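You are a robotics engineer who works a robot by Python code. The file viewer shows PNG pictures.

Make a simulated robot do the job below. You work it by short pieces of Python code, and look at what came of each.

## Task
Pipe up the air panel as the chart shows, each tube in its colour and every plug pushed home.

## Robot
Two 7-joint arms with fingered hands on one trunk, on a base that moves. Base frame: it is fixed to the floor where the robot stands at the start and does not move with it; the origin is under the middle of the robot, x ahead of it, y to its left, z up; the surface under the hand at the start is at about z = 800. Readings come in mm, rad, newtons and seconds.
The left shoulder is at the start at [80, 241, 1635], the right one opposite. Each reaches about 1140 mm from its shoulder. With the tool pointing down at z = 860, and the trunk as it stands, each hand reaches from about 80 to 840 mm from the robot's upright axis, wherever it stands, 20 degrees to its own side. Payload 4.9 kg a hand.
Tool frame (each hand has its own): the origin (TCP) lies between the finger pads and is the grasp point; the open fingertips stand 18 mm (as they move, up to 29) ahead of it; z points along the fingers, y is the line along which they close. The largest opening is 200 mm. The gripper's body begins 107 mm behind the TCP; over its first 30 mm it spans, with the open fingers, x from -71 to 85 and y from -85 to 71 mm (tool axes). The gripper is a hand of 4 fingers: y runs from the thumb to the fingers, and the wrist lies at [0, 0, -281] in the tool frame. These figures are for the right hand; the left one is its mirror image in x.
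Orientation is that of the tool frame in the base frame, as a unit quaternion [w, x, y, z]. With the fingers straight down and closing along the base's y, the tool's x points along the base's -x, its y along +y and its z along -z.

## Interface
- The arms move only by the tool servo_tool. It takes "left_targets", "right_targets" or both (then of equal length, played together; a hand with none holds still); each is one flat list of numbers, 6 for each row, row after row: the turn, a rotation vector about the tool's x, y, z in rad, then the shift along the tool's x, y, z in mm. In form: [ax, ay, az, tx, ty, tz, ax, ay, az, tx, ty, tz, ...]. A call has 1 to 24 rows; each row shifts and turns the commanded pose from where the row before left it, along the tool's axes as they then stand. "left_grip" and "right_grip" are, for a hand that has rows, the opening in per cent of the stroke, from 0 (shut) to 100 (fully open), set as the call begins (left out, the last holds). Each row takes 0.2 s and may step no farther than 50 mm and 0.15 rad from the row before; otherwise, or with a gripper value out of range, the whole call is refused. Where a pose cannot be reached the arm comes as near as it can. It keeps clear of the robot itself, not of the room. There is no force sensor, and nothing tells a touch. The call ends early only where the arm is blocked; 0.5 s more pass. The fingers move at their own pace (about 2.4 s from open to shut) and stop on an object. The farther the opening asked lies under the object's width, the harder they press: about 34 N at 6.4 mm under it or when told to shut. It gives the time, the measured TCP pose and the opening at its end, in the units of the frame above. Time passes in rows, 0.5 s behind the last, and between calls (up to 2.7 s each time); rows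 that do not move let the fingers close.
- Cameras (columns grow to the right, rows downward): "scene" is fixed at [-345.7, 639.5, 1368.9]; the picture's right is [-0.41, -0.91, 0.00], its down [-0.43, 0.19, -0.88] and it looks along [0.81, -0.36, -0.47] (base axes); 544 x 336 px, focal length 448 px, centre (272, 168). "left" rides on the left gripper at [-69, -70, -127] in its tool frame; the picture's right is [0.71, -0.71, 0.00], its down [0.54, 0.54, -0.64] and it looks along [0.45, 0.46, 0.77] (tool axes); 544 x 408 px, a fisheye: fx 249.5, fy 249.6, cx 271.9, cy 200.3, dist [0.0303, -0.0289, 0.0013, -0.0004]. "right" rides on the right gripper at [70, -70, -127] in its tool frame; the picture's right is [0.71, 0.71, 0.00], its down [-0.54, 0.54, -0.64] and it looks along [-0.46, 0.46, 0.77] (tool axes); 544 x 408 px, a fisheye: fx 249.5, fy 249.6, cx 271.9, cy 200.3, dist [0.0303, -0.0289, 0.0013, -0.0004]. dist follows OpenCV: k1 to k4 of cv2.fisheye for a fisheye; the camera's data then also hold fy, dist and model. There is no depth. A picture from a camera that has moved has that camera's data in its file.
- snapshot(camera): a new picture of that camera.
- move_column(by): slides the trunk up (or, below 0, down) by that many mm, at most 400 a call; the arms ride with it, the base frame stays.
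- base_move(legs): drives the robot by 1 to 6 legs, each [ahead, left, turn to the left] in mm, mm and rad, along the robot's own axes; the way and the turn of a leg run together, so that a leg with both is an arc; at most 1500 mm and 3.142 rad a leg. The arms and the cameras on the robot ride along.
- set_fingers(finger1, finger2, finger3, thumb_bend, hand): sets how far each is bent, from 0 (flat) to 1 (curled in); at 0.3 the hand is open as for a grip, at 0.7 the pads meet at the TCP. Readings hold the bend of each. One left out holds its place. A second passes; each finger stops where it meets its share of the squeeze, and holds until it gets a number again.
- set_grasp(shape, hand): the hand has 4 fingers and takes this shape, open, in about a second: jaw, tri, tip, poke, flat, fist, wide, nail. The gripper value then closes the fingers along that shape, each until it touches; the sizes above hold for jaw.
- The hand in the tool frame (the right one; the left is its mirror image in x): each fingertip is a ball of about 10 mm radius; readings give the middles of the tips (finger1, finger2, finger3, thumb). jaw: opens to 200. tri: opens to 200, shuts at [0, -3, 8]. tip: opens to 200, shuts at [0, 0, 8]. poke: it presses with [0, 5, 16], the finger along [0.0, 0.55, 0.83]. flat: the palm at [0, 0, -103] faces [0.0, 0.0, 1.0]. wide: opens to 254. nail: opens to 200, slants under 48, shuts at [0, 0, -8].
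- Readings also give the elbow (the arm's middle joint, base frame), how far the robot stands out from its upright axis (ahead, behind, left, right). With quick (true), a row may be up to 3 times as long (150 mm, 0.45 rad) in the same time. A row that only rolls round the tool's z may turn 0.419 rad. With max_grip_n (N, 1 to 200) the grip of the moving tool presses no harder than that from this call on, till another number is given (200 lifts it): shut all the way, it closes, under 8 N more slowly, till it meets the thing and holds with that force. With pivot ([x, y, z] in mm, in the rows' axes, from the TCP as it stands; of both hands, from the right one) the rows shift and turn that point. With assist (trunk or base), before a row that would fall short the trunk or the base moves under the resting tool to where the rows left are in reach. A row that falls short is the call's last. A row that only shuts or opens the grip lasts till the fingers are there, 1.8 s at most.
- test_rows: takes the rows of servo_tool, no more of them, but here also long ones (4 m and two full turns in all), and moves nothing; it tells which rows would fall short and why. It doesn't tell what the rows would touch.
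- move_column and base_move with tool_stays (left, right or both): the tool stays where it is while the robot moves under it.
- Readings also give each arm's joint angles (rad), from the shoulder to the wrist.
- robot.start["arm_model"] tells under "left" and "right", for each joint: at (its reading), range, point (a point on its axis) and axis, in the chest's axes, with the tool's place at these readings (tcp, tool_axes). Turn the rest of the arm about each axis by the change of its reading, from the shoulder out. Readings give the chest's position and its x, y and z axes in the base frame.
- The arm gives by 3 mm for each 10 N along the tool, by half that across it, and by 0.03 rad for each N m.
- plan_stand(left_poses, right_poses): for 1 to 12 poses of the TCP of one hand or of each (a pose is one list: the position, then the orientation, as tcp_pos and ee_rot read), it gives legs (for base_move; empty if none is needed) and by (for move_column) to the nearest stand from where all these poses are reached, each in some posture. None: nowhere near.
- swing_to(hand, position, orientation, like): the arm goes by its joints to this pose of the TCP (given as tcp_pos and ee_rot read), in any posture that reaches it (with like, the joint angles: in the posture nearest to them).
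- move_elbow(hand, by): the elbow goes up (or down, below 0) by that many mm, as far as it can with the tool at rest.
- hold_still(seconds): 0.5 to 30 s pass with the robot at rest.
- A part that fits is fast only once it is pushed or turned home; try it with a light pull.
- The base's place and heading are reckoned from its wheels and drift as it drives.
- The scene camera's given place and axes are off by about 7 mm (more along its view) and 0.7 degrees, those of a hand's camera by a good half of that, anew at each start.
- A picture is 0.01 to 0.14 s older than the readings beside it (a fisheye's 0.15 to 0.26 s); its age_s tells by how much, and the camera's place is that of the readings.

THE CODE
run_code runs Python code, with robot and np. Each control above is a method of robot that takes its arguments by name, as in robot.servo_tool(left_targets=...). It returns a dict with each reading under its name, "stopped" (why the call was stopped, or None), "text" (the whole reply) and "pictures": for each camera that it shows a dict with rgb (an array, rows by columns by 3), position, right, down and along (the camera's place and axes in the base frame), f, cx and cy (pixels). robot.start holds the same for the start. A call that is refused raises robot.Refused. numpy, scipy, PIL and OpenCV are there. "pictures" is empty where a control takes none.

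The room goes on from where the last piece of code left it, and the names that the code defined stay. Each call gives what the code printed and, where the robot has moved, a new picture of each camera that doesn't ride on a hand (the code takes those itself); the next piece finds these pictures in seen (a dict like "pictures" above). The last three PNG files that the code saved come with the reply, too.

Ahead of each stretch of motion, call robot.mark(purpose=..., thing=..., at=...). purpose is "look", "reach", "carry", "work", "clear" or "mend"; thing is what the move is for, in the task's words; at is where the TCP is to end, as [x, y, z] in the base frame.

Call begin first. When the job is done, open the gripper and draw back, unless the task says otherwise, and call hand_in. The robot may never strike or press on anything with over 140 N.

Request:
begin()

```text
The code runs in /workdir/runs/start0.
time: 0.0
left_tcp_pos: [654.8, 451.8, 1102.8]
left_ee_rot: [-0.001, -0.001, 1.0, -0.002]
left_gripper_width: 199.7
left_shape: jaw
left_bend: [0.3, 0.3, 0.3, 0.3]
left_fingertips: [[-110.4, 0.1, 8.0], [-0.3, 110.8, 7.5], [109.5, -0.5, 8.3], [0.1, -110.1, 7.1]]
left_joint angles: [0.117, 0.431, 0.318, 1.611, -0.143, -2.016, 1.101]
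left_elbow: [299.9, 281.4, 1244.3]
right_tcp_pos: [667.1, -112.3, 1090.7]
right_ee_rot: [-0.001, -0.001, 1.0, -0.001]
right_gripper_width: 199.7
right_shape: jaw
right_bend: [0.3, 0.3, 0.3, 0.3]
right_fingertips: [[108.5, 0.8, 8.5], [-0.4, 108.7, 7.9], [-109.3, -0.1, 7.8], [0.5, -109.8, 8.0]]
right_joint angles: [0.147, 0.417, -0.483, 1.63, 0.206, -1.993, -1.185]
right_elbow: [295.5, -254.5, 1239.6]
trunk travel left (down, up): [-653.0, 187.0]
robot x, y, heading: [2.9, -1.6, -0.004]
stands out: [788.0, 300.0, 572.0, 328.0]
chest position: [6.8, 1.2, 1635.4]
chest axes: [[1.0, 0.0, -0.0044], [0.0, 1.0, -0.0008], [0.0044, 0.0008, 1.0]]
at 0 s; pictures: scene
```

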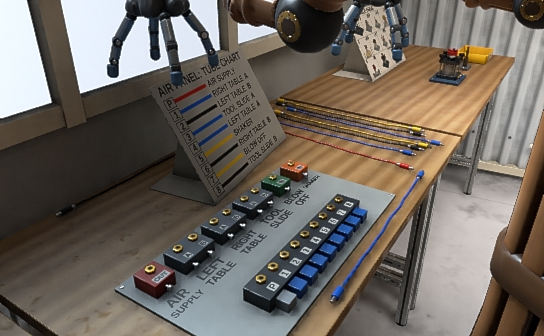

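```python
from PIL import Image
import cv2, json
print(robot.start.keys())
print(robot.start['arm_model'])
def save(p,name,scale=2):
    im=Image.fromarray(np.asarray(p['rgb']).astype(np.uint8))
    im=im.resize((im.width*scale,im.height*scale),Image.LANCZOS)
    im.save(name)
pics={}
for c in ['scene','left','right']:
    r=robot.snapshot(camera=c)
    p=r['pictures'][c]
    pics[c]=p
    print(c,{k:v for k,v in p.items() if k!='rgb'})
    save(p,c+'0.png',3 if c=='scene' else 2)
```

```text
dict_keys(['stopped', 'text', 'time', 'left_tcp_pos', 'left_ee_rot', 'left_gripper_width', 'left_shape', 'left_bend', 'left_fingertips', 'left_joint angles', 'left_elbow', 'right_tcp_pos', 'right_ee_rot', 'right_gripper_width', 'right_shape', 'right_bend', 'right_fingertips', 'right_joint angles', 'right_elbow', 'trunk travel left (down, up)', 'robot x, y, heading', 'stands out', 'chest position', 'chest axes', 'pictures', 'arm_model'])
{'left': {'at': [0.11659, 0.43162, 0.31695, 1.61111, -0.14329, -2.01655, 1.102], 'range': [[-1.8675, 1.8675], [-1.15192, 2.16421], [-2.56563, 2.56563], [0.03491, 2.56563], [-2.86234, 2.86234], [-2.00713, 2.00713], [-3.00197, 3.00197]], 'point': [[72.4, 239.6, 111.0], [72.9, 239.7, 0.7], [129.1, 246.3, -120.9], [294.3, 278.7, -388.1], [419.0, 335.2, -367.1], [644.0, 449.5, -244.3], [644.5, 449.6, -314.3]], 'axis': [[-0.0044, -0.0008, 1.0], [0.1163, -0.9932, -0.0003], [-0.4194, -0.0493, 0.9065], [0.3911, -0.9109, 0.1314], [-0.8016, -0.4073, -0.4376], [0.4517, -0.8922, 0.0029], [-0.0077, -0.0006, 1.0]], 'slides': [False, False, False, False, False, False, False], 'tcp': [646.1, 449.7, -525.0], 'tool_axes': [[-1.0, 0.0002, -0.0077], [0.0002, 1.0, 0.0006], [0.0077, 0.0006, -1.0]]}, 'right': {'at': [0.14678, 0.41766, -0.48276, 1.62961, 0.20665, -1.99282,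 -1.18473], 'range': [[-1.8675, 1.8675], [-1.15192, 2.16421], [-2.56563, 2.56563], [0.03491, 2.56563], [-2.86234, 2.86234], [-2.00713, 2.00713], [-3.00197, 3.00197]], 'point': [[72.4, -242.3, 110.6], [72.9, -242.2, 0.3], [127.2, -250.1, -122.1], [290.0, -254.3, -392.7], [420.1, -210.6, -374.5], [656.4, -114.2, -257.6], [656.9, -114.1, -327.6]], 'axis': [[0.0044, 0.0008, -1.0], [-0.1462, -0.9893, -0.0014], [0.4052, -0.0586, -0.9123], [0.2894, -0.9384, 0.1888], [0.8419, 0.3433, 0.4164], [0.3767, -0.9263, 0.0023], [0.0077, 0.0007, -1.0]], 'slides': [False, False, False, False, False, False, False], 'tcp': [658.5, -114.0, -538.3], 'tool_axes': [[-1.0, -0.0001, -0.0077], [-0.0001, 1.0, 0.0007], [0.0077, 0.0007, -1.0]]}}
scene {'position': array([-345.7,  639.5, 1368.9]), 'right': array([-0.4072, -0.9133,  0.    ]), 'down': array([-0.4308,  0.1921, -0.8818]), 'along': array([ 0.8054, -0.3591, -0.4716]), 'f': 448.3, 'cx': 272.0, 'cy': 168.0, 'age_s': 0.043}
left {'position': array([ 725.2,  381.3, 1230. ]), 'right': array([-0.7065, -0.7077,  0.0027]), 'down': array([-0.5403,  0.5418,  0.6438]), 'along': array([-0.4571,  0.4534, -0.7652]), 'f': 249.5, 'cx': 271.9, 'cy': 200.3, 'fy': 249.6, 'dist': array([ 0.0303, -0.0289,  0.0013, -0.0004]), 'model': 'fisheye', 'age_s': 0.175}
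right {'position': array([ 598.2, -181.8, 1218.8]), 'right': array([-7.085e-01,  7.057e-01,  2.000e-04]), 'down': array([0.5406, 0.5425, 0.643 ]), 'along': array([ 0.4537,  0.4557, -0.7659]), 'f': 249.5, 'cx': 271.9, 'cy': 200.3, 'fy': 249.6, 'dist': array([ 0.0303, -0.0289,  0.0013, -0.0004]), 'model': 'fisheye', 'age_s': 0.201}
at 0 s; pictures: scene0.png, left0.png, right0.png
```

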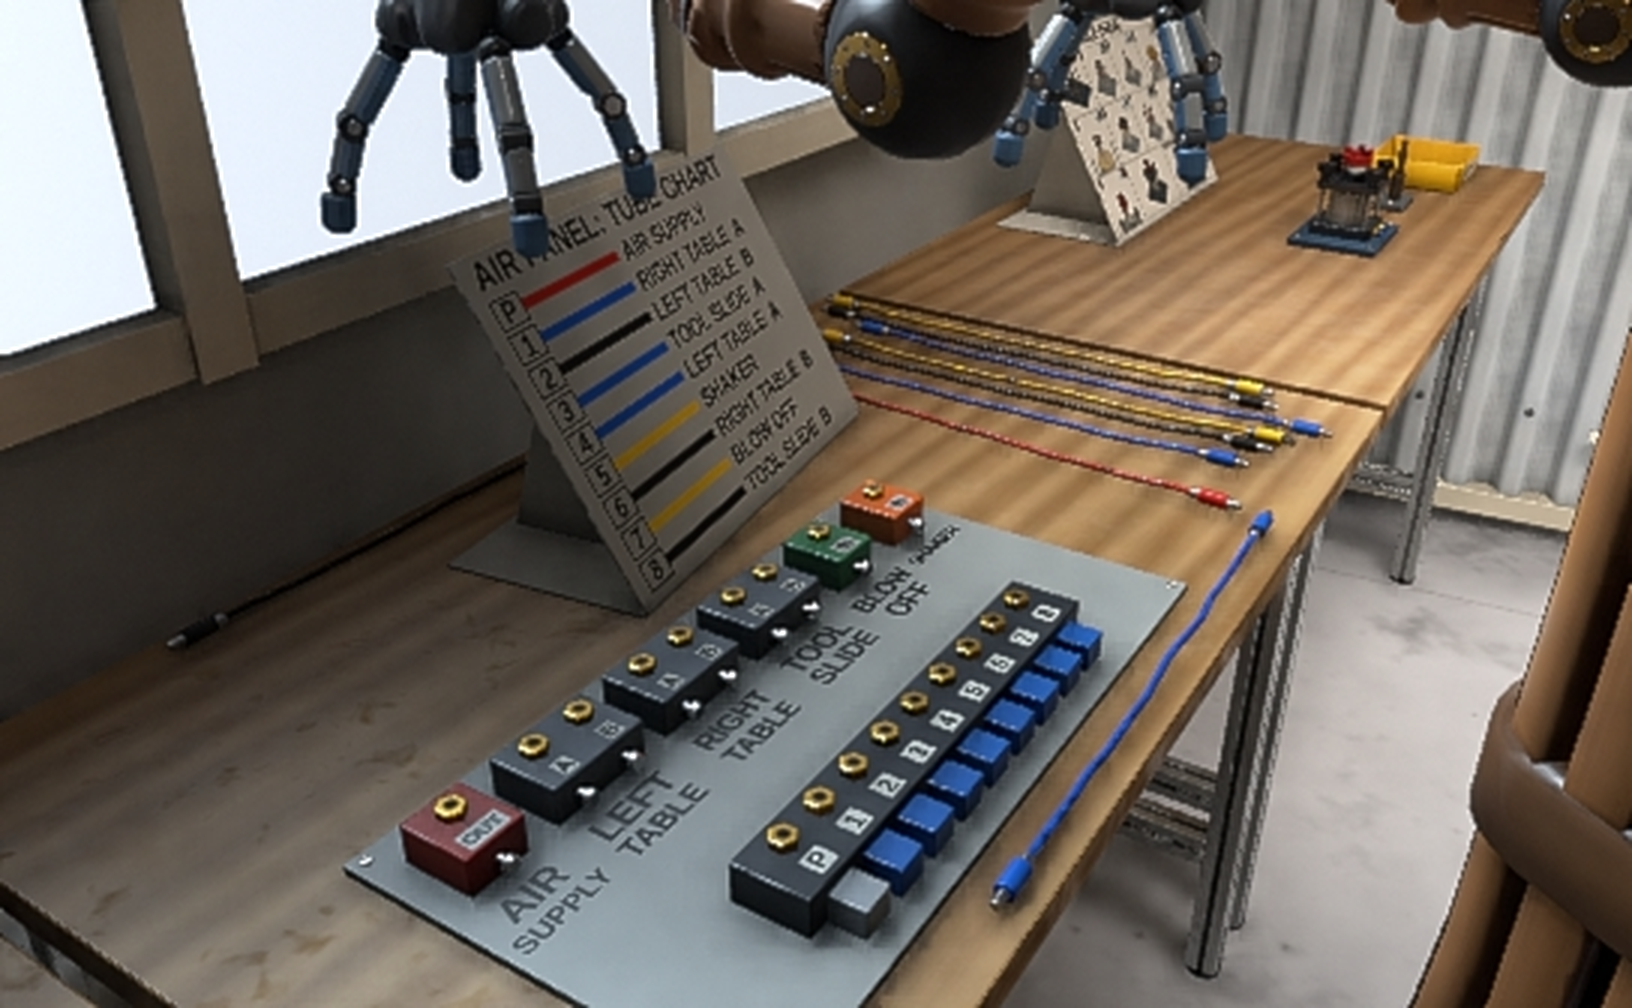

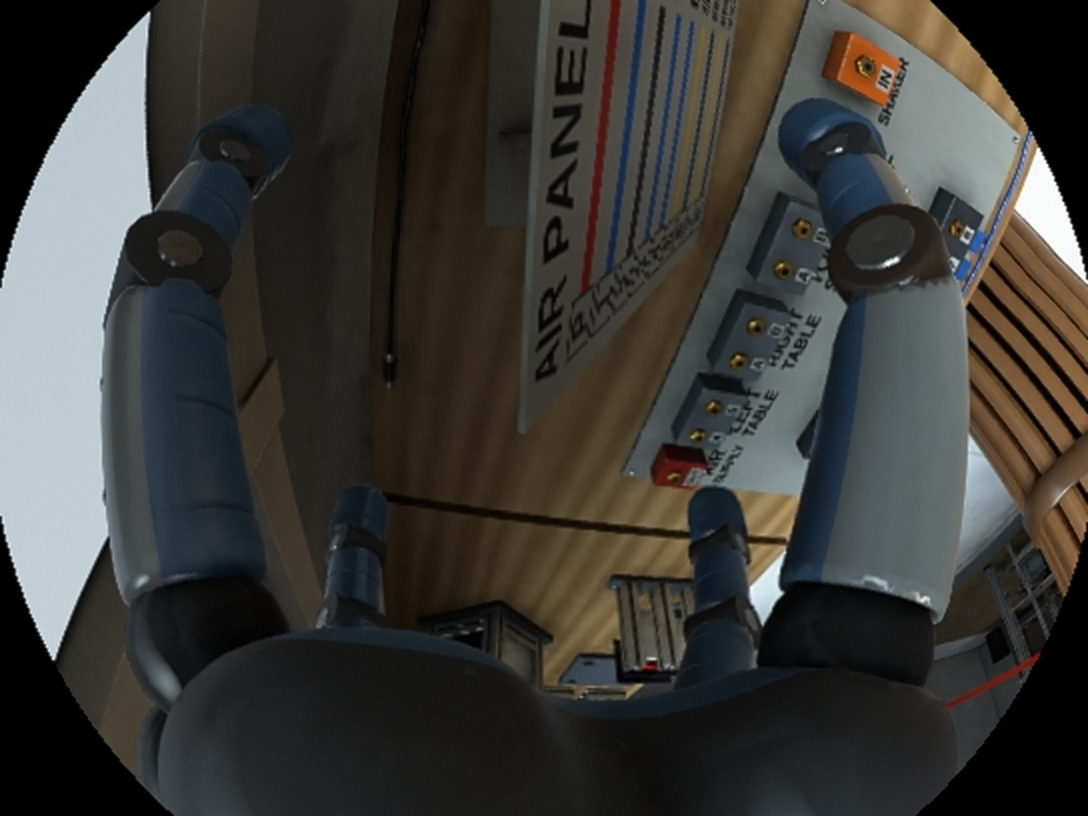

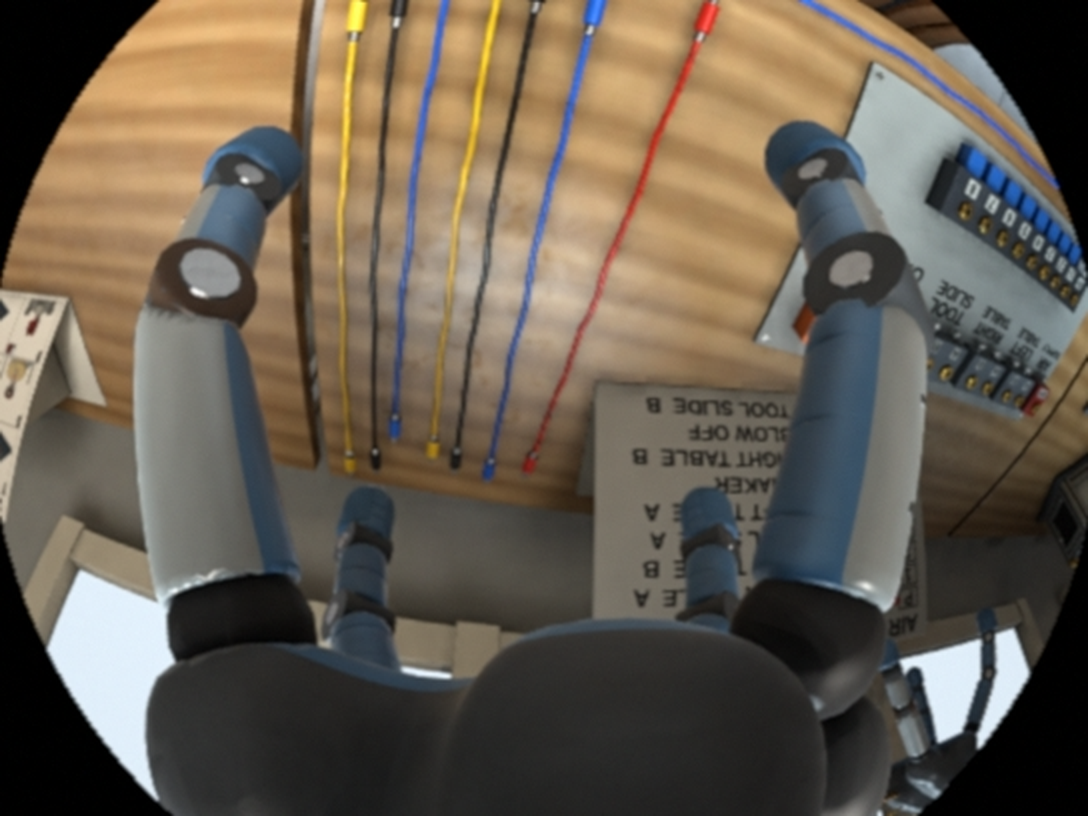

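```python
from scipy.spatial.transform import Rotation as Rot
def camR(p): 
    return np.array([p['right'],p['down'],p['along']],float)
def proj(p,X):
    X=np.asarray(X,float); sh=X.shape[:-1]
    c=(X.reshape(-1,3)-np.asarray(p['position']))@camR(p).T
    if p.get('model')=='fisheye':
        r=np.hypot(c[:,0],c[:,1]); th=np.arctan2(r,c[:,2]); k=p['dist']
        td=th*(1+k[0]*th**2+k[1]*th**4+k[2]*th**6+k[3]*th**8)
        s=td/np.maximum(r,1e-9)
        u=p['f']*c[:,0]*s+p['cx']; v=p['fy']*c[:,1]*s+p['cy']
        bad=th>1.45
    else:
        u=p['f']*c[:,0]/c[:,2]+p['cx']; v=p['f']*c[:,1]/c[:,2]+p['cy']; bad=c[:,2]<=0
    u[bad]=-1000;v[bad]=-1000
    return np.stack([u,v],-1).reshape(sh+(2,))
def ray(p,uv):
    u,v=uv
    if p.get('model')=='fisheye':
        x=(u-p['cx'])/p['f']; y=(v-p['cy'])/p['fy']; td=np.hypot(x,y); k=p['dist']; th=td
        for i in range(30):
            f=th*(1+k[0]*th**2+k[1]*th**4+k[2]*th**6+k[3]*th**8)-td
            th-=f/(1+3*k[0]*th**2+5*k[1]*th**4+7*k[2]*th**6+9*k[3]*th**8)
        s=np.sin(th)/max(td,1e-9); c=np.array([x*s,y*s,np.cos(th)])
    else:
        c=np.array([(u-p['cx'])/p['f'],(v-p['cy'])/p['f'],1.]); c/=np.linalg.norm(c)
    return c@camR(p)
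def onz(p,uv,z):
    d=ray(p,uv); o=np.asarray(p['position']); return o+d*(z-o[2])/d[2]
def tri(obs):
    A=np.zeros((3,3));b=np.zeros(3)
    for p,uv in obs:
        d=ray(p,uv);M=np.eye(3)-np.outer(d,d);A+=M;b+=M@np.asarray(p['position'])
    X=np.linalg.solve(A,b)
    return X,[np.round(proj(p,X)-np.array(uv),1) for p,uv in obs]
def ortho(p,z,xr,yr,s=1.0,grid=100):
    xs=np.arange(xr[1],xr[0],-1/s); ys=np.arange(yr[1],yr[0],-1/s)
    Y,X=np.meshgrid(ys,xs)
    uv=proj(p,np.stack([X,Y,np.full_like(X,z)],-1)).astype(np.float32)
    im=cv2.remap(np.asarray(p['rgb']).astype(np.uint8),uv[...,0],uv[...,1],cv2.INTER_CUBIC)
    im=np.ascontiguousarray(im)
    if grid:
        for x in range(int(np.ceil(xr[0]/grid))*grid,int(xr[1])+1,grid):
            r=int((xr[1]-x)*s); cv2.line(im,(0,r),(im.shape[1],r),(0,255,0),1); cv2.putText(im,str(x),(2,r-2),0,0.45,(255,255,255),1)
        for y in range(int(np.ceil(yr[0]/grid))*grid,int(yr[1])+1,grid):
            c=int((yr[1]-y)*s); cv2.line(im,(c,0),(c,im.shape[0]),(0,255,0),1); cv2.putText(im,str(y),(c+2,12),0,0.45,(255,255,255),1)
    return im
for c in pics:
    Image.fromarray(ortho(pics[c],800,(0,1300),(-600,1000),0.8)).save('o_'+c+'.png')
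```

```text
at 0 s; pictures: o_scene.png, o_left.png, o_right.png
```

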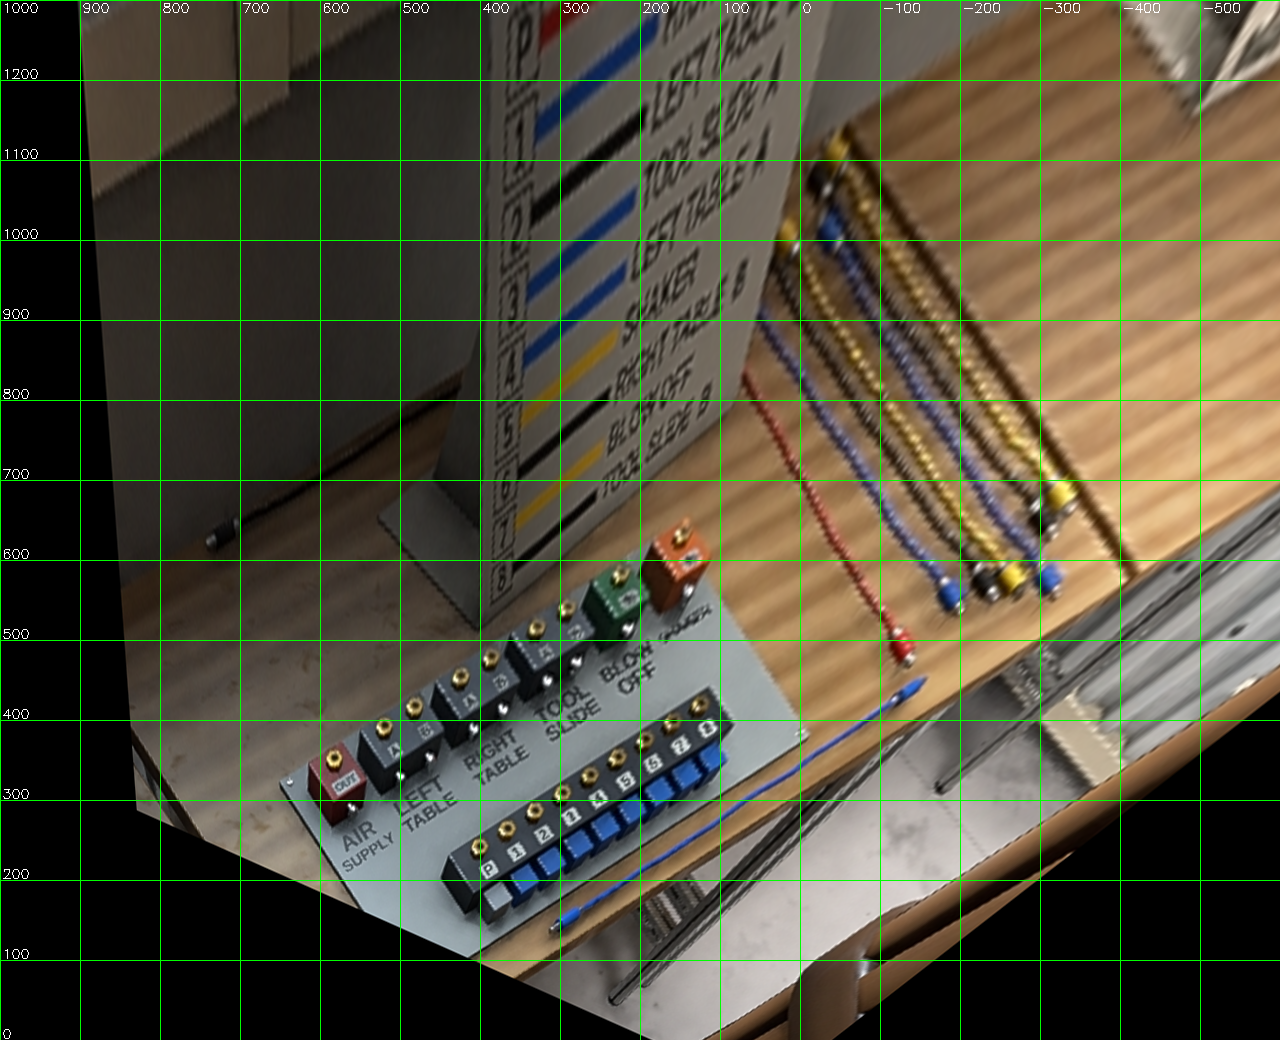

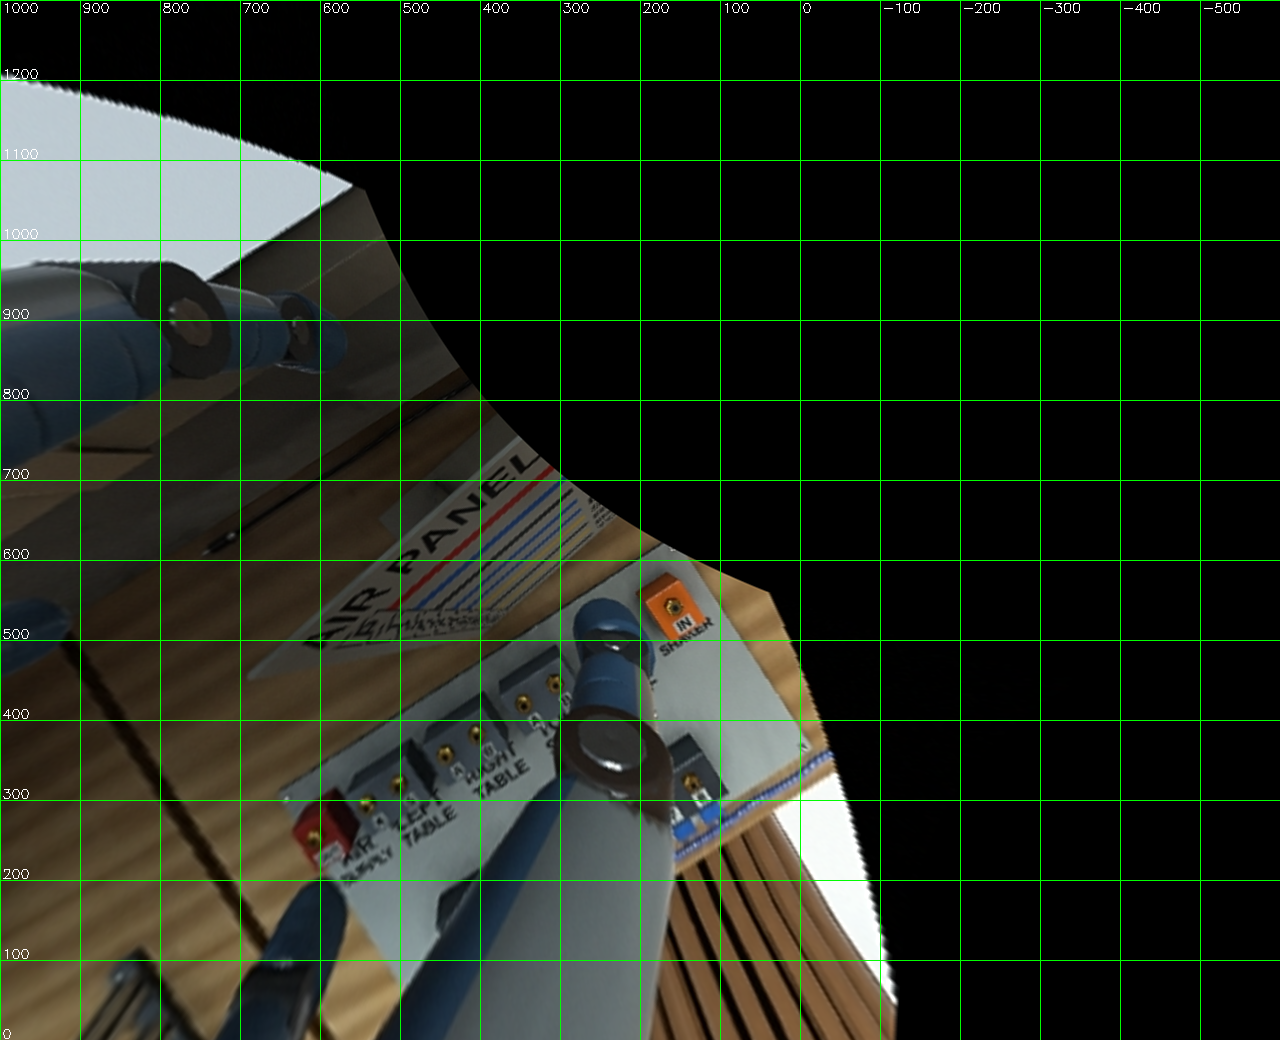

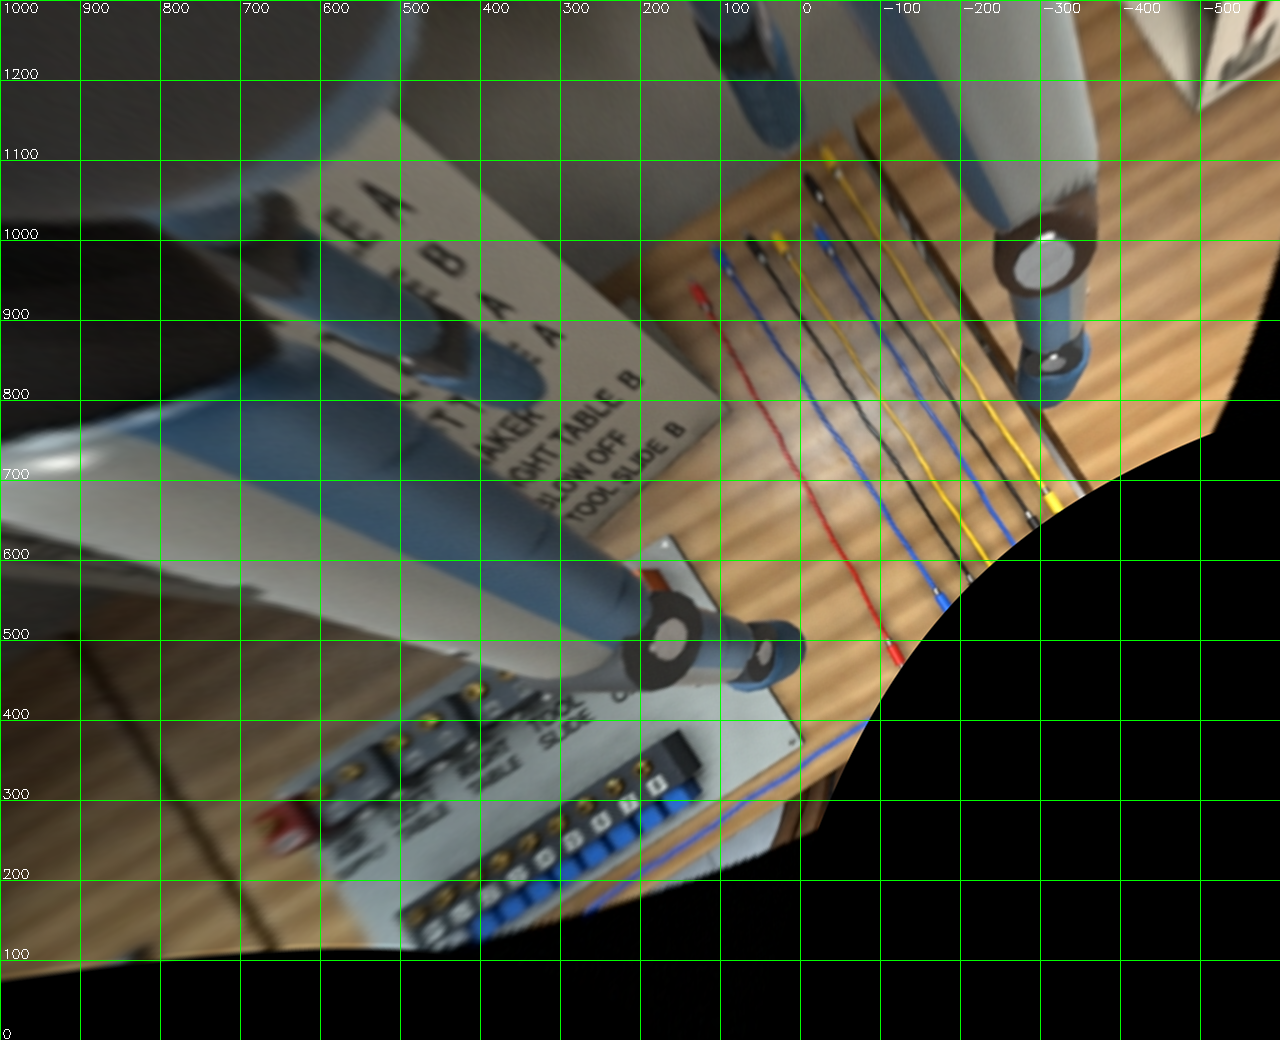

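```python
def crop(p,box,scale=6,name=None,gamma=1.0,ticks=10):
    x0,y0,x1,y1=box
    a=np.asarray(p['rgb']).astype(np.float32)
    a=(255*(a/255)**gamma).astype(np.uint8)
    im=np.array(Image.fromarray(a).crop(box).resize(((x1-x0)*scale,(y1-y0)*scale),Image.BICUBIC))
    if ticks:
        for x in range(int(np.ceil(x0/ticks))*ticks,x1,ticks):
            c=int((x-x0+0.5)*scale); cv2.line(im,(c,0),(c,8),(0,255,0),1); cv2.putText(im,str(x),(c-10,20),0,0.35,(0,255,0),1)
        for y in range(int(np.ceil(y0/ticks))*ticks,y1,ticks):
            c=int((y-y0+0.5)*scale); cv2.line(im,(0,c),(8,c),(0,255,0),1); cv2.putText(im,str(y),(10,c+4),0,0.35,(0,255,0),1)
    if name: Image.fromarray(im).save(name)
    return im
crop(pics['scene'],(110,150,330,336),6,'a.png',0.8)
crop(pics['scene'],(260,80,460,200),7,'b.png',0.8)
crop(pics['scene'],(140,40,300,215),7,'c.png',0.7)
```

```text
at 0 s; pictures: a.png, b.png, c.png
```

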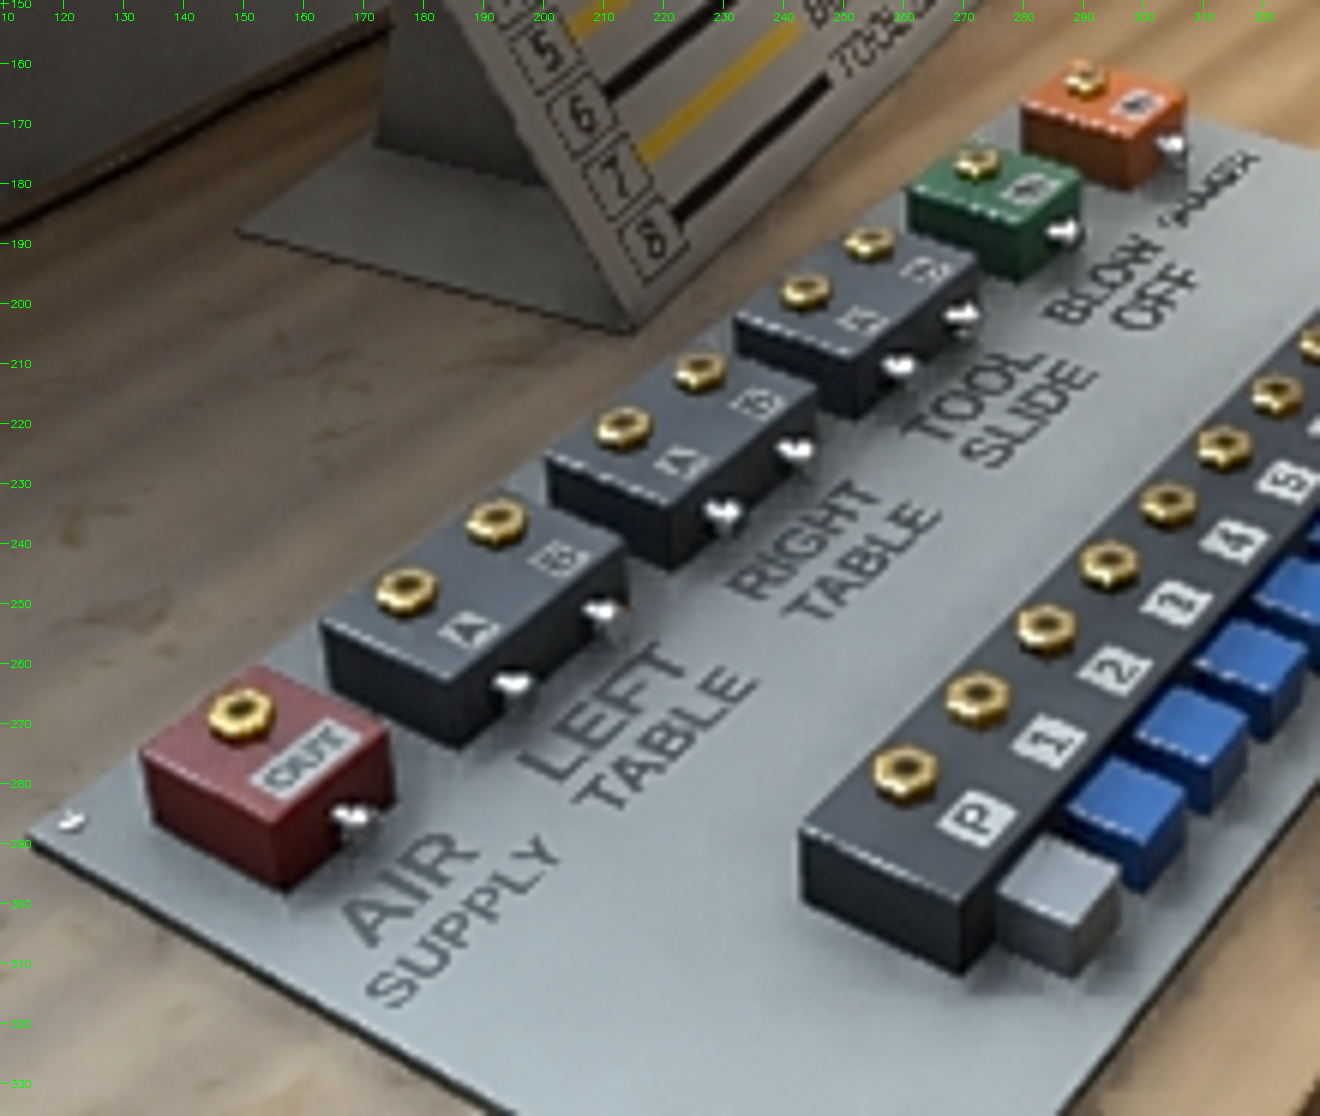

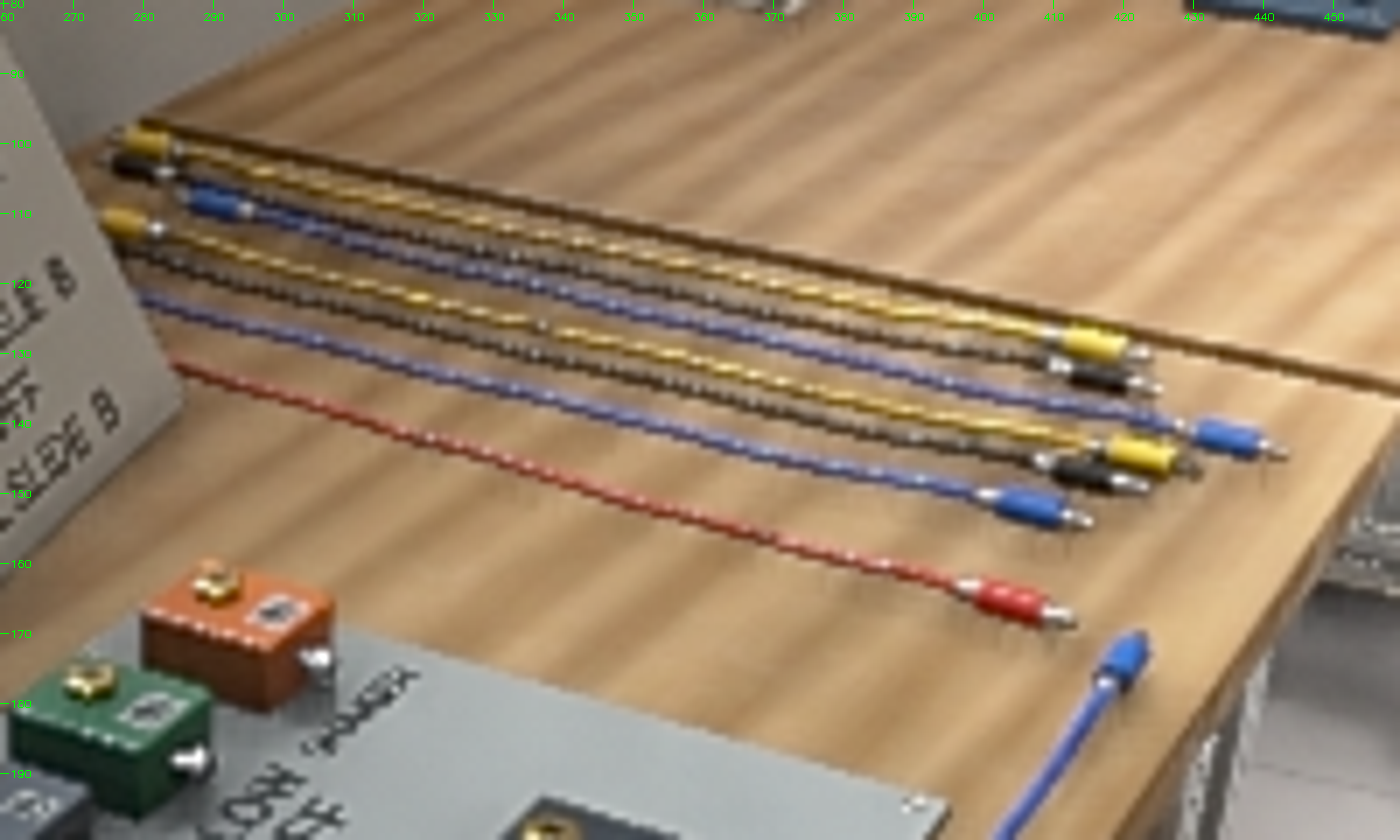

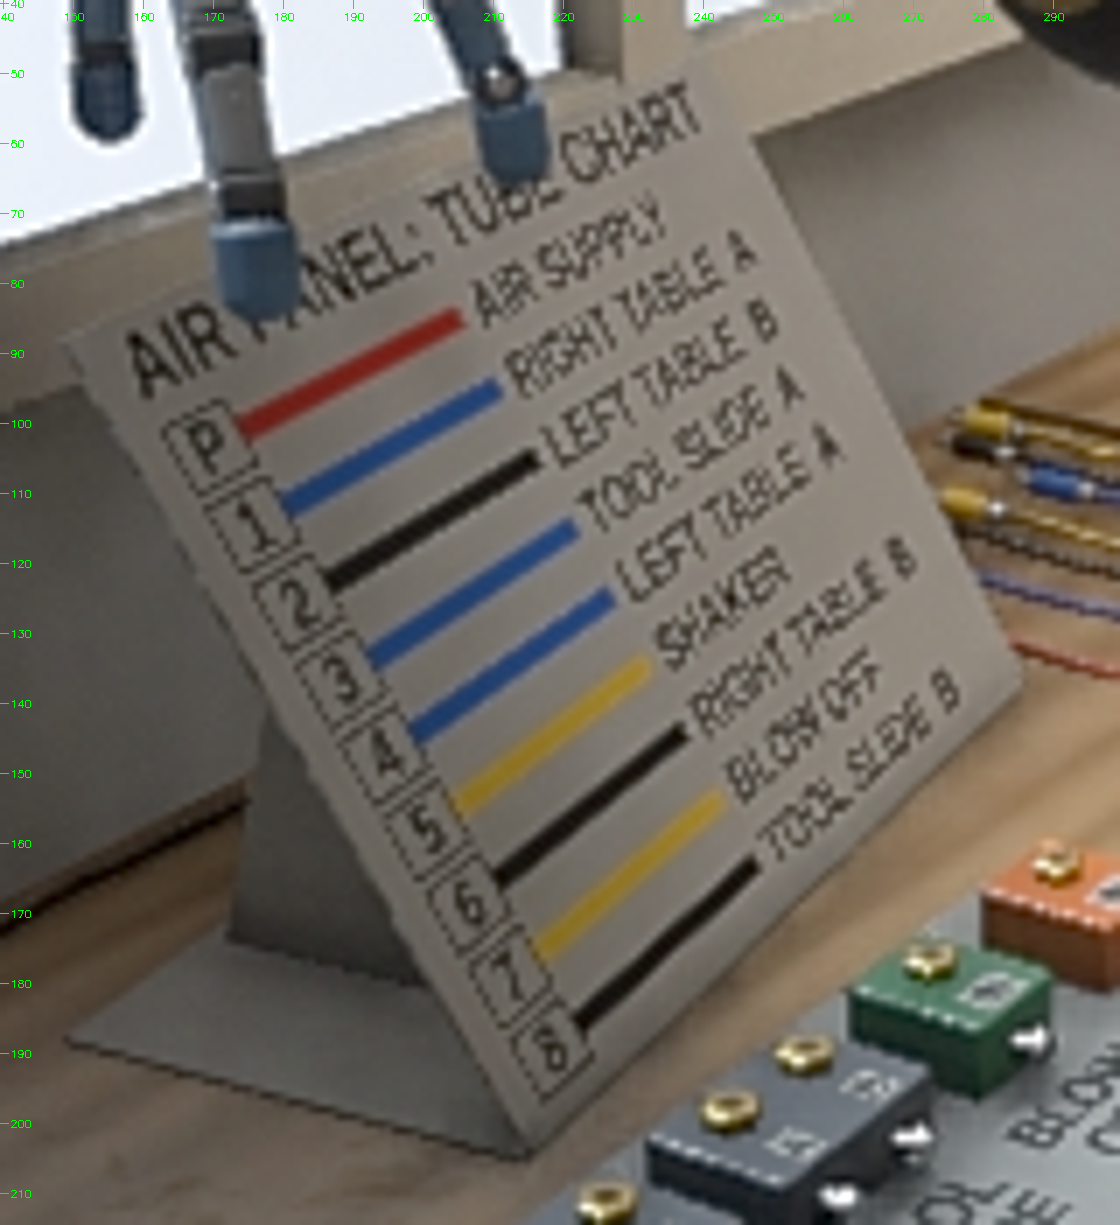

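```python
S,L,Rr=pics['scene'],pics['left'],pics['right']
def a2(px,py): return (110+px/6-0.5,150+py/6-0.5)
def s3(px,py): return (px/3-0.5,py/3-0.5)
def h2(px,py): return (px/2-0.5,py/2-0.5)
TH=np.radians(32.5)
def Rz(t): return Rot.from_euler('z',t).as_matrix()
def toT(X): return np.asarray(X)@Rz(TH)
def toB(X): return np.asarray(X)@Rz(TH).T
sc={'AS':a2(240,710),'LA':a2(406,586),'LB':a2(497,519),'RA':a2(623,423),'RB':a2(700,368),'TA':a2(805,288),'TB':a2(869,238),'BO':a2(975,160),'SH':a2(1084,77),
'P':a2(906,768),'1':a2(978,693),'2':a2(1047,625),'3':a2(1110,560),'4':a2(1168,500),'5':a2(1224,442),'6':a2(1277,390),'7':s3(992,621),'8':s3(1016,597)}
lf={'AS':h2(674,478),'LA':h2(698,436),'LB':h2(713,408),'RA':h2(738,361),'RB':h2(756,327),'TA':h2(784,270),'TB':h2(802,229),'SH':h2(867,67),'8':h2(958,229)}
for k in lf:
    X,e=tri([(S,sc[k]),(L,lf[k])]); print(k,X.round(1),toT(X).round(1),e)
X,e=tri([(S,sc['8']),(Rr,h2(965,211))]); print('8R',X.round(1),toT(X).round(1),e)
for k in sc: print(k,toT(onz(S,sc[k],838)).round(1))
print('chart TL',[toT(x).round() if i==0 else x for i,x in enumerate(tri([(S,s3(448,266)),(L,h2(523,433))]))])
print('chart BR',[toT(x).round() if i==0 else x for i,x in enumerate(tri([(S,s3(858,412)),(Rr,h2(597,382))]))])
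print('chart BL',toT(onz(S,s3(645,613),800)), 'foot',toT(onz(S,s3(449,566),800)))
print('black behind',[toT(x).round() if i==0 else x for i,x in enumerate(tri([(S,s3(200,630)),(L,h2(389,372))]))])
print('red near',[toT(x).round() if i==0 else x for i,x in enumerate(tri([(S,s3(1212,498)),(Rr,h2(707,18))]))])
print('yel near',[toT(x).round() if i==0 else x for i,x in enumerate(tri([(S,s3(1248,388)),(Rr,h2(357,16))]))])
print('yel far',[toT(x).round() if i==0 else x for i,x in enumerate(tri([(S,s3(842,301)),(Rr,h2(350,464))]))])
print('table back edge',toT(onz(L,h2(378,300),800)),toT(onz(L,h2(385,490),800)),toT(onz(Rr,h2(560,508),800)),toT(onz(Rr,h2(320,470),800)))
print('table front edge',toT(onz(S,s3(1383,410),800)),toT(onz(S,s3(1000,930),800)))
print('panel',toT(onz(S,s3(346,866),804)),toT(onz(S,s3(1186,584),804)),toT(onz(Rr,h2(755,342),804)))
```

```text
AS [299.5 586.3 843.4] [567.6 333.6 843.4] [array([0.5, 0. ]), array([-0.3,  0.2])]
LA [337.7 527.3 842.7] [568.1 263.3 842.7] [array([ 0.9, -0. ]), array([-0.6,  0.3])]
LB [360.6 492.2 842.2] [568.6 221.4 842.2] [array([ 0.8, -0.1]), array([-0.6,  0.3])]
RA [395.4 438.9 842.8] [569.4 157.7 842.8] [array([ 0.7, -0.1]), array([-0.6,  0.3])]
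RB [417.2 403.8 842.6] [568.9 116.4 842.6] [array([ 0.7, -0.2]), array([-0.7,  0.3])]
TA [451.7 350.9 843. ] [569.5  53.2 843. ] [array([ 0.8, -0.3]), array([-0.9,  0.3])]
TB [475.2 315.9 843.2] [570.6  11.1 843.2] [array([ 0.7, -0.3]), array([-0.9,  0.3])]
SH [560.6 182.9 844.4] [ 571.1 -147.   844.4] [array([ 0.7, -0.5]), array([-1.1,  0.3])]
8 [362.9 161.8 843.8] [393.  -58.6 843.8] [array([ 0.7, -0.6]), array([-0.9,  0.1])]
8R [365.6 160.7 840.1] [394.7 -60.9 840.1] [array([0.4, 0.1]), array([-0.1,  0.5])]
AS [573.7 329.9 838. ]
LA [574.1 260.1 838. ]
LB [574.  218.3 838. ]
RA [575.  153.6 838. ]
RB [574.2 112.3 838. ]
TA [575.2  48.6 838. ]
TB [576.4   5.9 838. ]
BO [576.3 -67.9 838. ]
SH [ 577.6 -154.6  838. ]
P [395.3 241.8 838. ]
1 [396.  203.3 838. ]
2 [395.7 165.1 838. ]
3 [396.1 126.6 838. ]
4 [396.6  88.6 838. ]
5 [397.1  49.5 838. ]
6 [396.8  11.6 838. ]
7 [397.1 -25.1 838. ]
8 [397.1 -64.1 838. ]
chart TL [array([ 792.,   90., 1063.]), [array([0.2, 0. ]), array([-0.3,  0.2])]]
chart BR [array([ 712., -350.,  802.]), [array([0.4, 0.3]), array([-0.1,  0.8])]]
chart BL [652.88558954  60.34190153 800.        ] foot [834.48380038  94.4038237  800.        ]
black behind [array([911., 273., 808.]), [array([-0.5, -0.3]), array([ 0.4, -0.4])]]
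red near [array([ 345., -361.,  806.]), [array([ 0.3, -0. ]), array([-0. ,  0.5])]]
yel near [array([ 397., -626.,  806.]), [array([-0., -0.]), array([-0.,  0.])]]
yel far [array([ 905., -621.,  804.]), [array([0.1, 0.2]), array([-0.1,  0.3])]]
table back edge [928.69285516 191.05628499 800.        ] [918.66852107 489.12645216 800.        ] [ 929.49408319 -336.5611692   800.        ] [ 932.88311078 -666.40025808  800.        ]
table front edge [ 266.33414494 -659.55568847  800.        ] [272.81874921 204.5080849  800.        ]
panel [617.79647621 376.57052434 804.        ] [ 314.02903052 -207.72167488  804.        ] [ 619.63915141 -202.34379931  804.        ]
at 0 s; pictures: none, as the robot has not moved
```

```python
robot.mark(purpose="reach",thing="plug of the first tube (shape the hand for a slanted pinch)",at=[654.8,451.8,1102.8])
r=robot.set_fingers(finger1=1.0,finger3=1.0,finger2=0.55,thumb_bend=0.55,hand='left')
print(r['text'])
def snap(c):
    return robot.snapshot(camera=c)['pictures'][c]
p=snap('scene'); crop(p,(90,0,240,100),7,'a.png',0.7)
p=snap('left'); save(p,'b.png')
```

```text
time: 1.4
left_tcp_pos: [654.7, 452.2, 1102.6]
left_ee_rot: [-0.001, -0.001, 1.0, -0.002]
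left_gripper_width: 43.6
left_shape: fingers
left_bend: [0.6, 0.53, 0.6, 0.55]
left_fingertips: [[-34.9, 0.4, 7.7], [0.3, 50.5, 10.2], [35.8, -1.1, 7.8], [0.1, -48.8, 9.3]]
left_joint angles: [0.117, 0.433, 0.318, 1.609, -0.143, -2.018, 1.101]
left_elbow: [299.9, 281.4, 1244.3]
right_tcp_pos: [667.0, -111.9, 1091.0]
right_ee_rot: [-0.001, -0.001, 1.0, -0.001]
right_gripper_width: 199.7
right_shape: jaw
right_bend: [0.3, 0.3, 0.3, 0.3]
right_fingertips: [[108.5, 0.8, 8.5], [-0.4, 108.7, 7.9], [-109.3, -0.1, 7.8], [0.5, -109.8, 8.0]]
right_joint angles: [0.147, 0.419, -0.483, 1.628, 0.208, -1.995, -1.183]
right_elbow: [298.5, -253.8, 1242.3]
trunk travel left (down, up): [-653.0, 187.0]
robot x, y, heading: [2.9, -1.6, -0.004]
stands out: [788.0, 300.0, 546.0, 328.0]
chest position: [6.8, 1.2, 1635.4]
chest axes: [[1.0, 0.0, -0.0044], [0.0, 1.0, -0.0008], [0.0044, 0.0008, 1.0]]
at 1 s; pictures: scene, a.png, b.png
```

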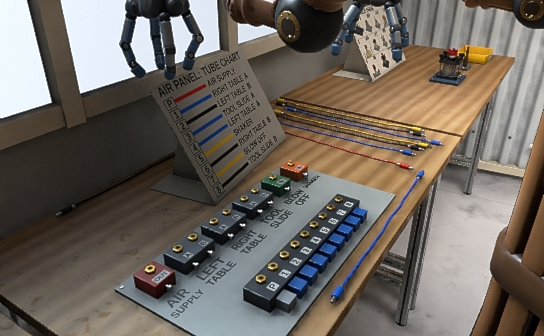

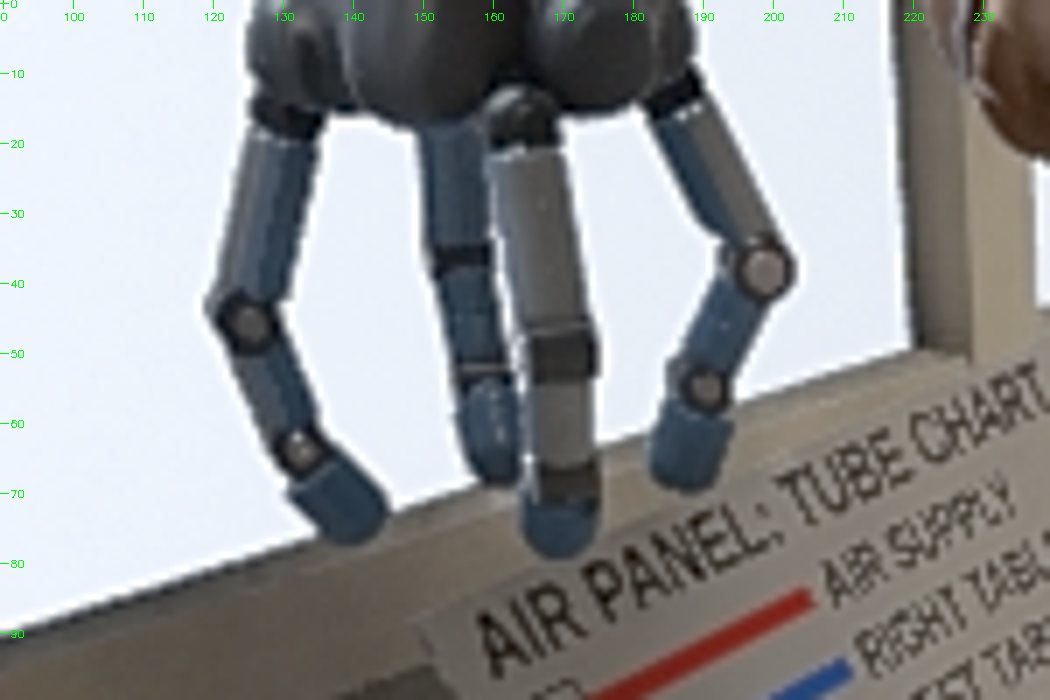

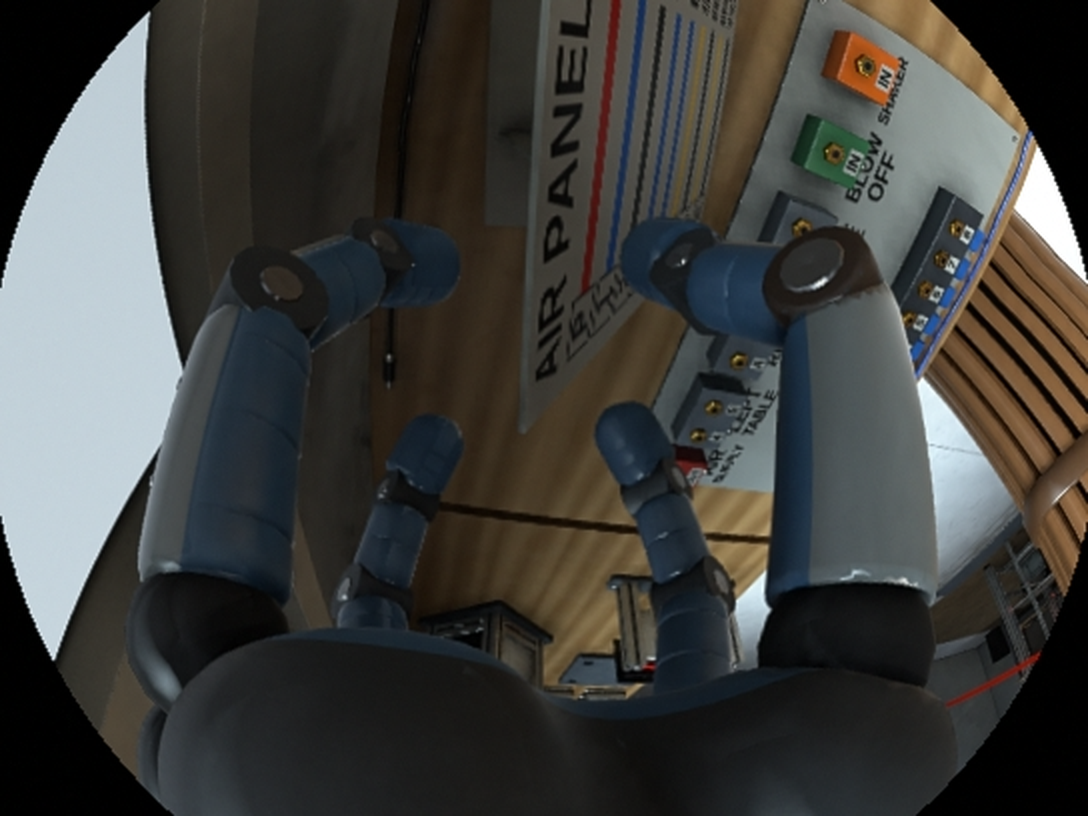

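```python
r=robot.snapshot(camera='scene'); print(r['text']); print(r.keys())
p=r['pictures']['scene']; crop(p,(90,0,240,100),7,'a.png',0.7)
```

```text
taken
dict_keys(['stopped', 'text', 'taken', 'pictures'])
at 1 s; pictures: a.png
```

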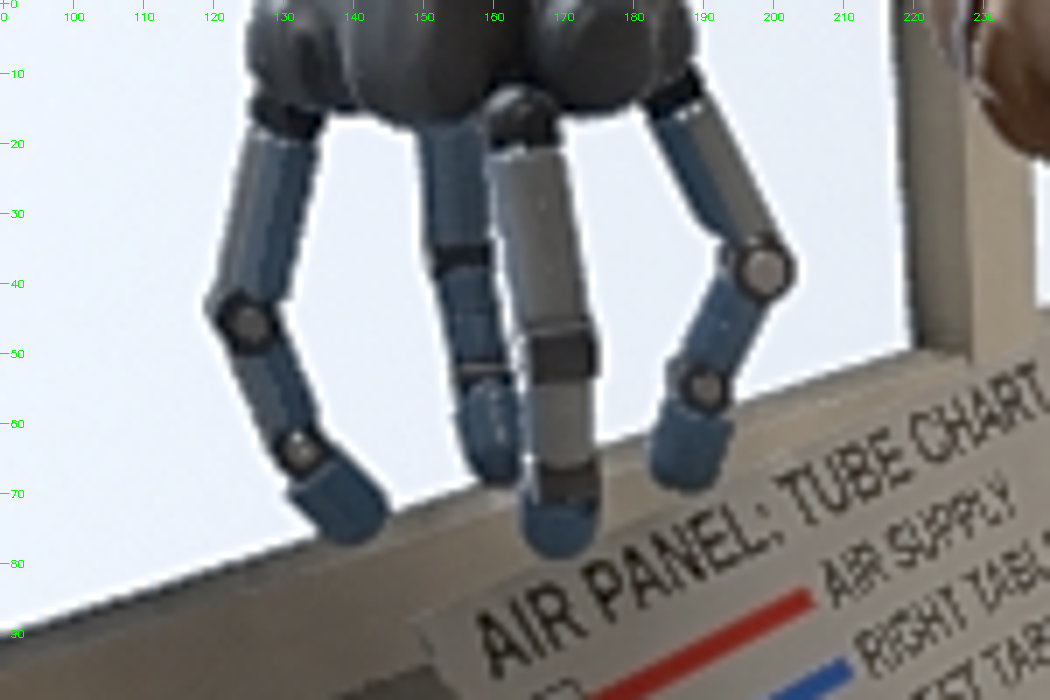

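```python
r=robot.hold_still(seconds=1.0)
for k in ['time','left_gripper_width','left_bend','left_fingertips']: print(k,r[k])
p=snap('scene'); crop(p,(90,0,240,100),7,'a.png',0.7)
p=snap('left'); save(p,'b.png')
```

```text
time 2.5
left_gripper_width 35.2
left_bend [0.75, 0.55, 0.75, 0.55]
left_fingertips [[-6.1, -0.2, -8.6], [-0.7, 47.1, 7.7], [7.2, -0.1, -8.3], [0.3, -46.8, 7.3]]
at 2 s; pictures: scene, a.png, b.png
```

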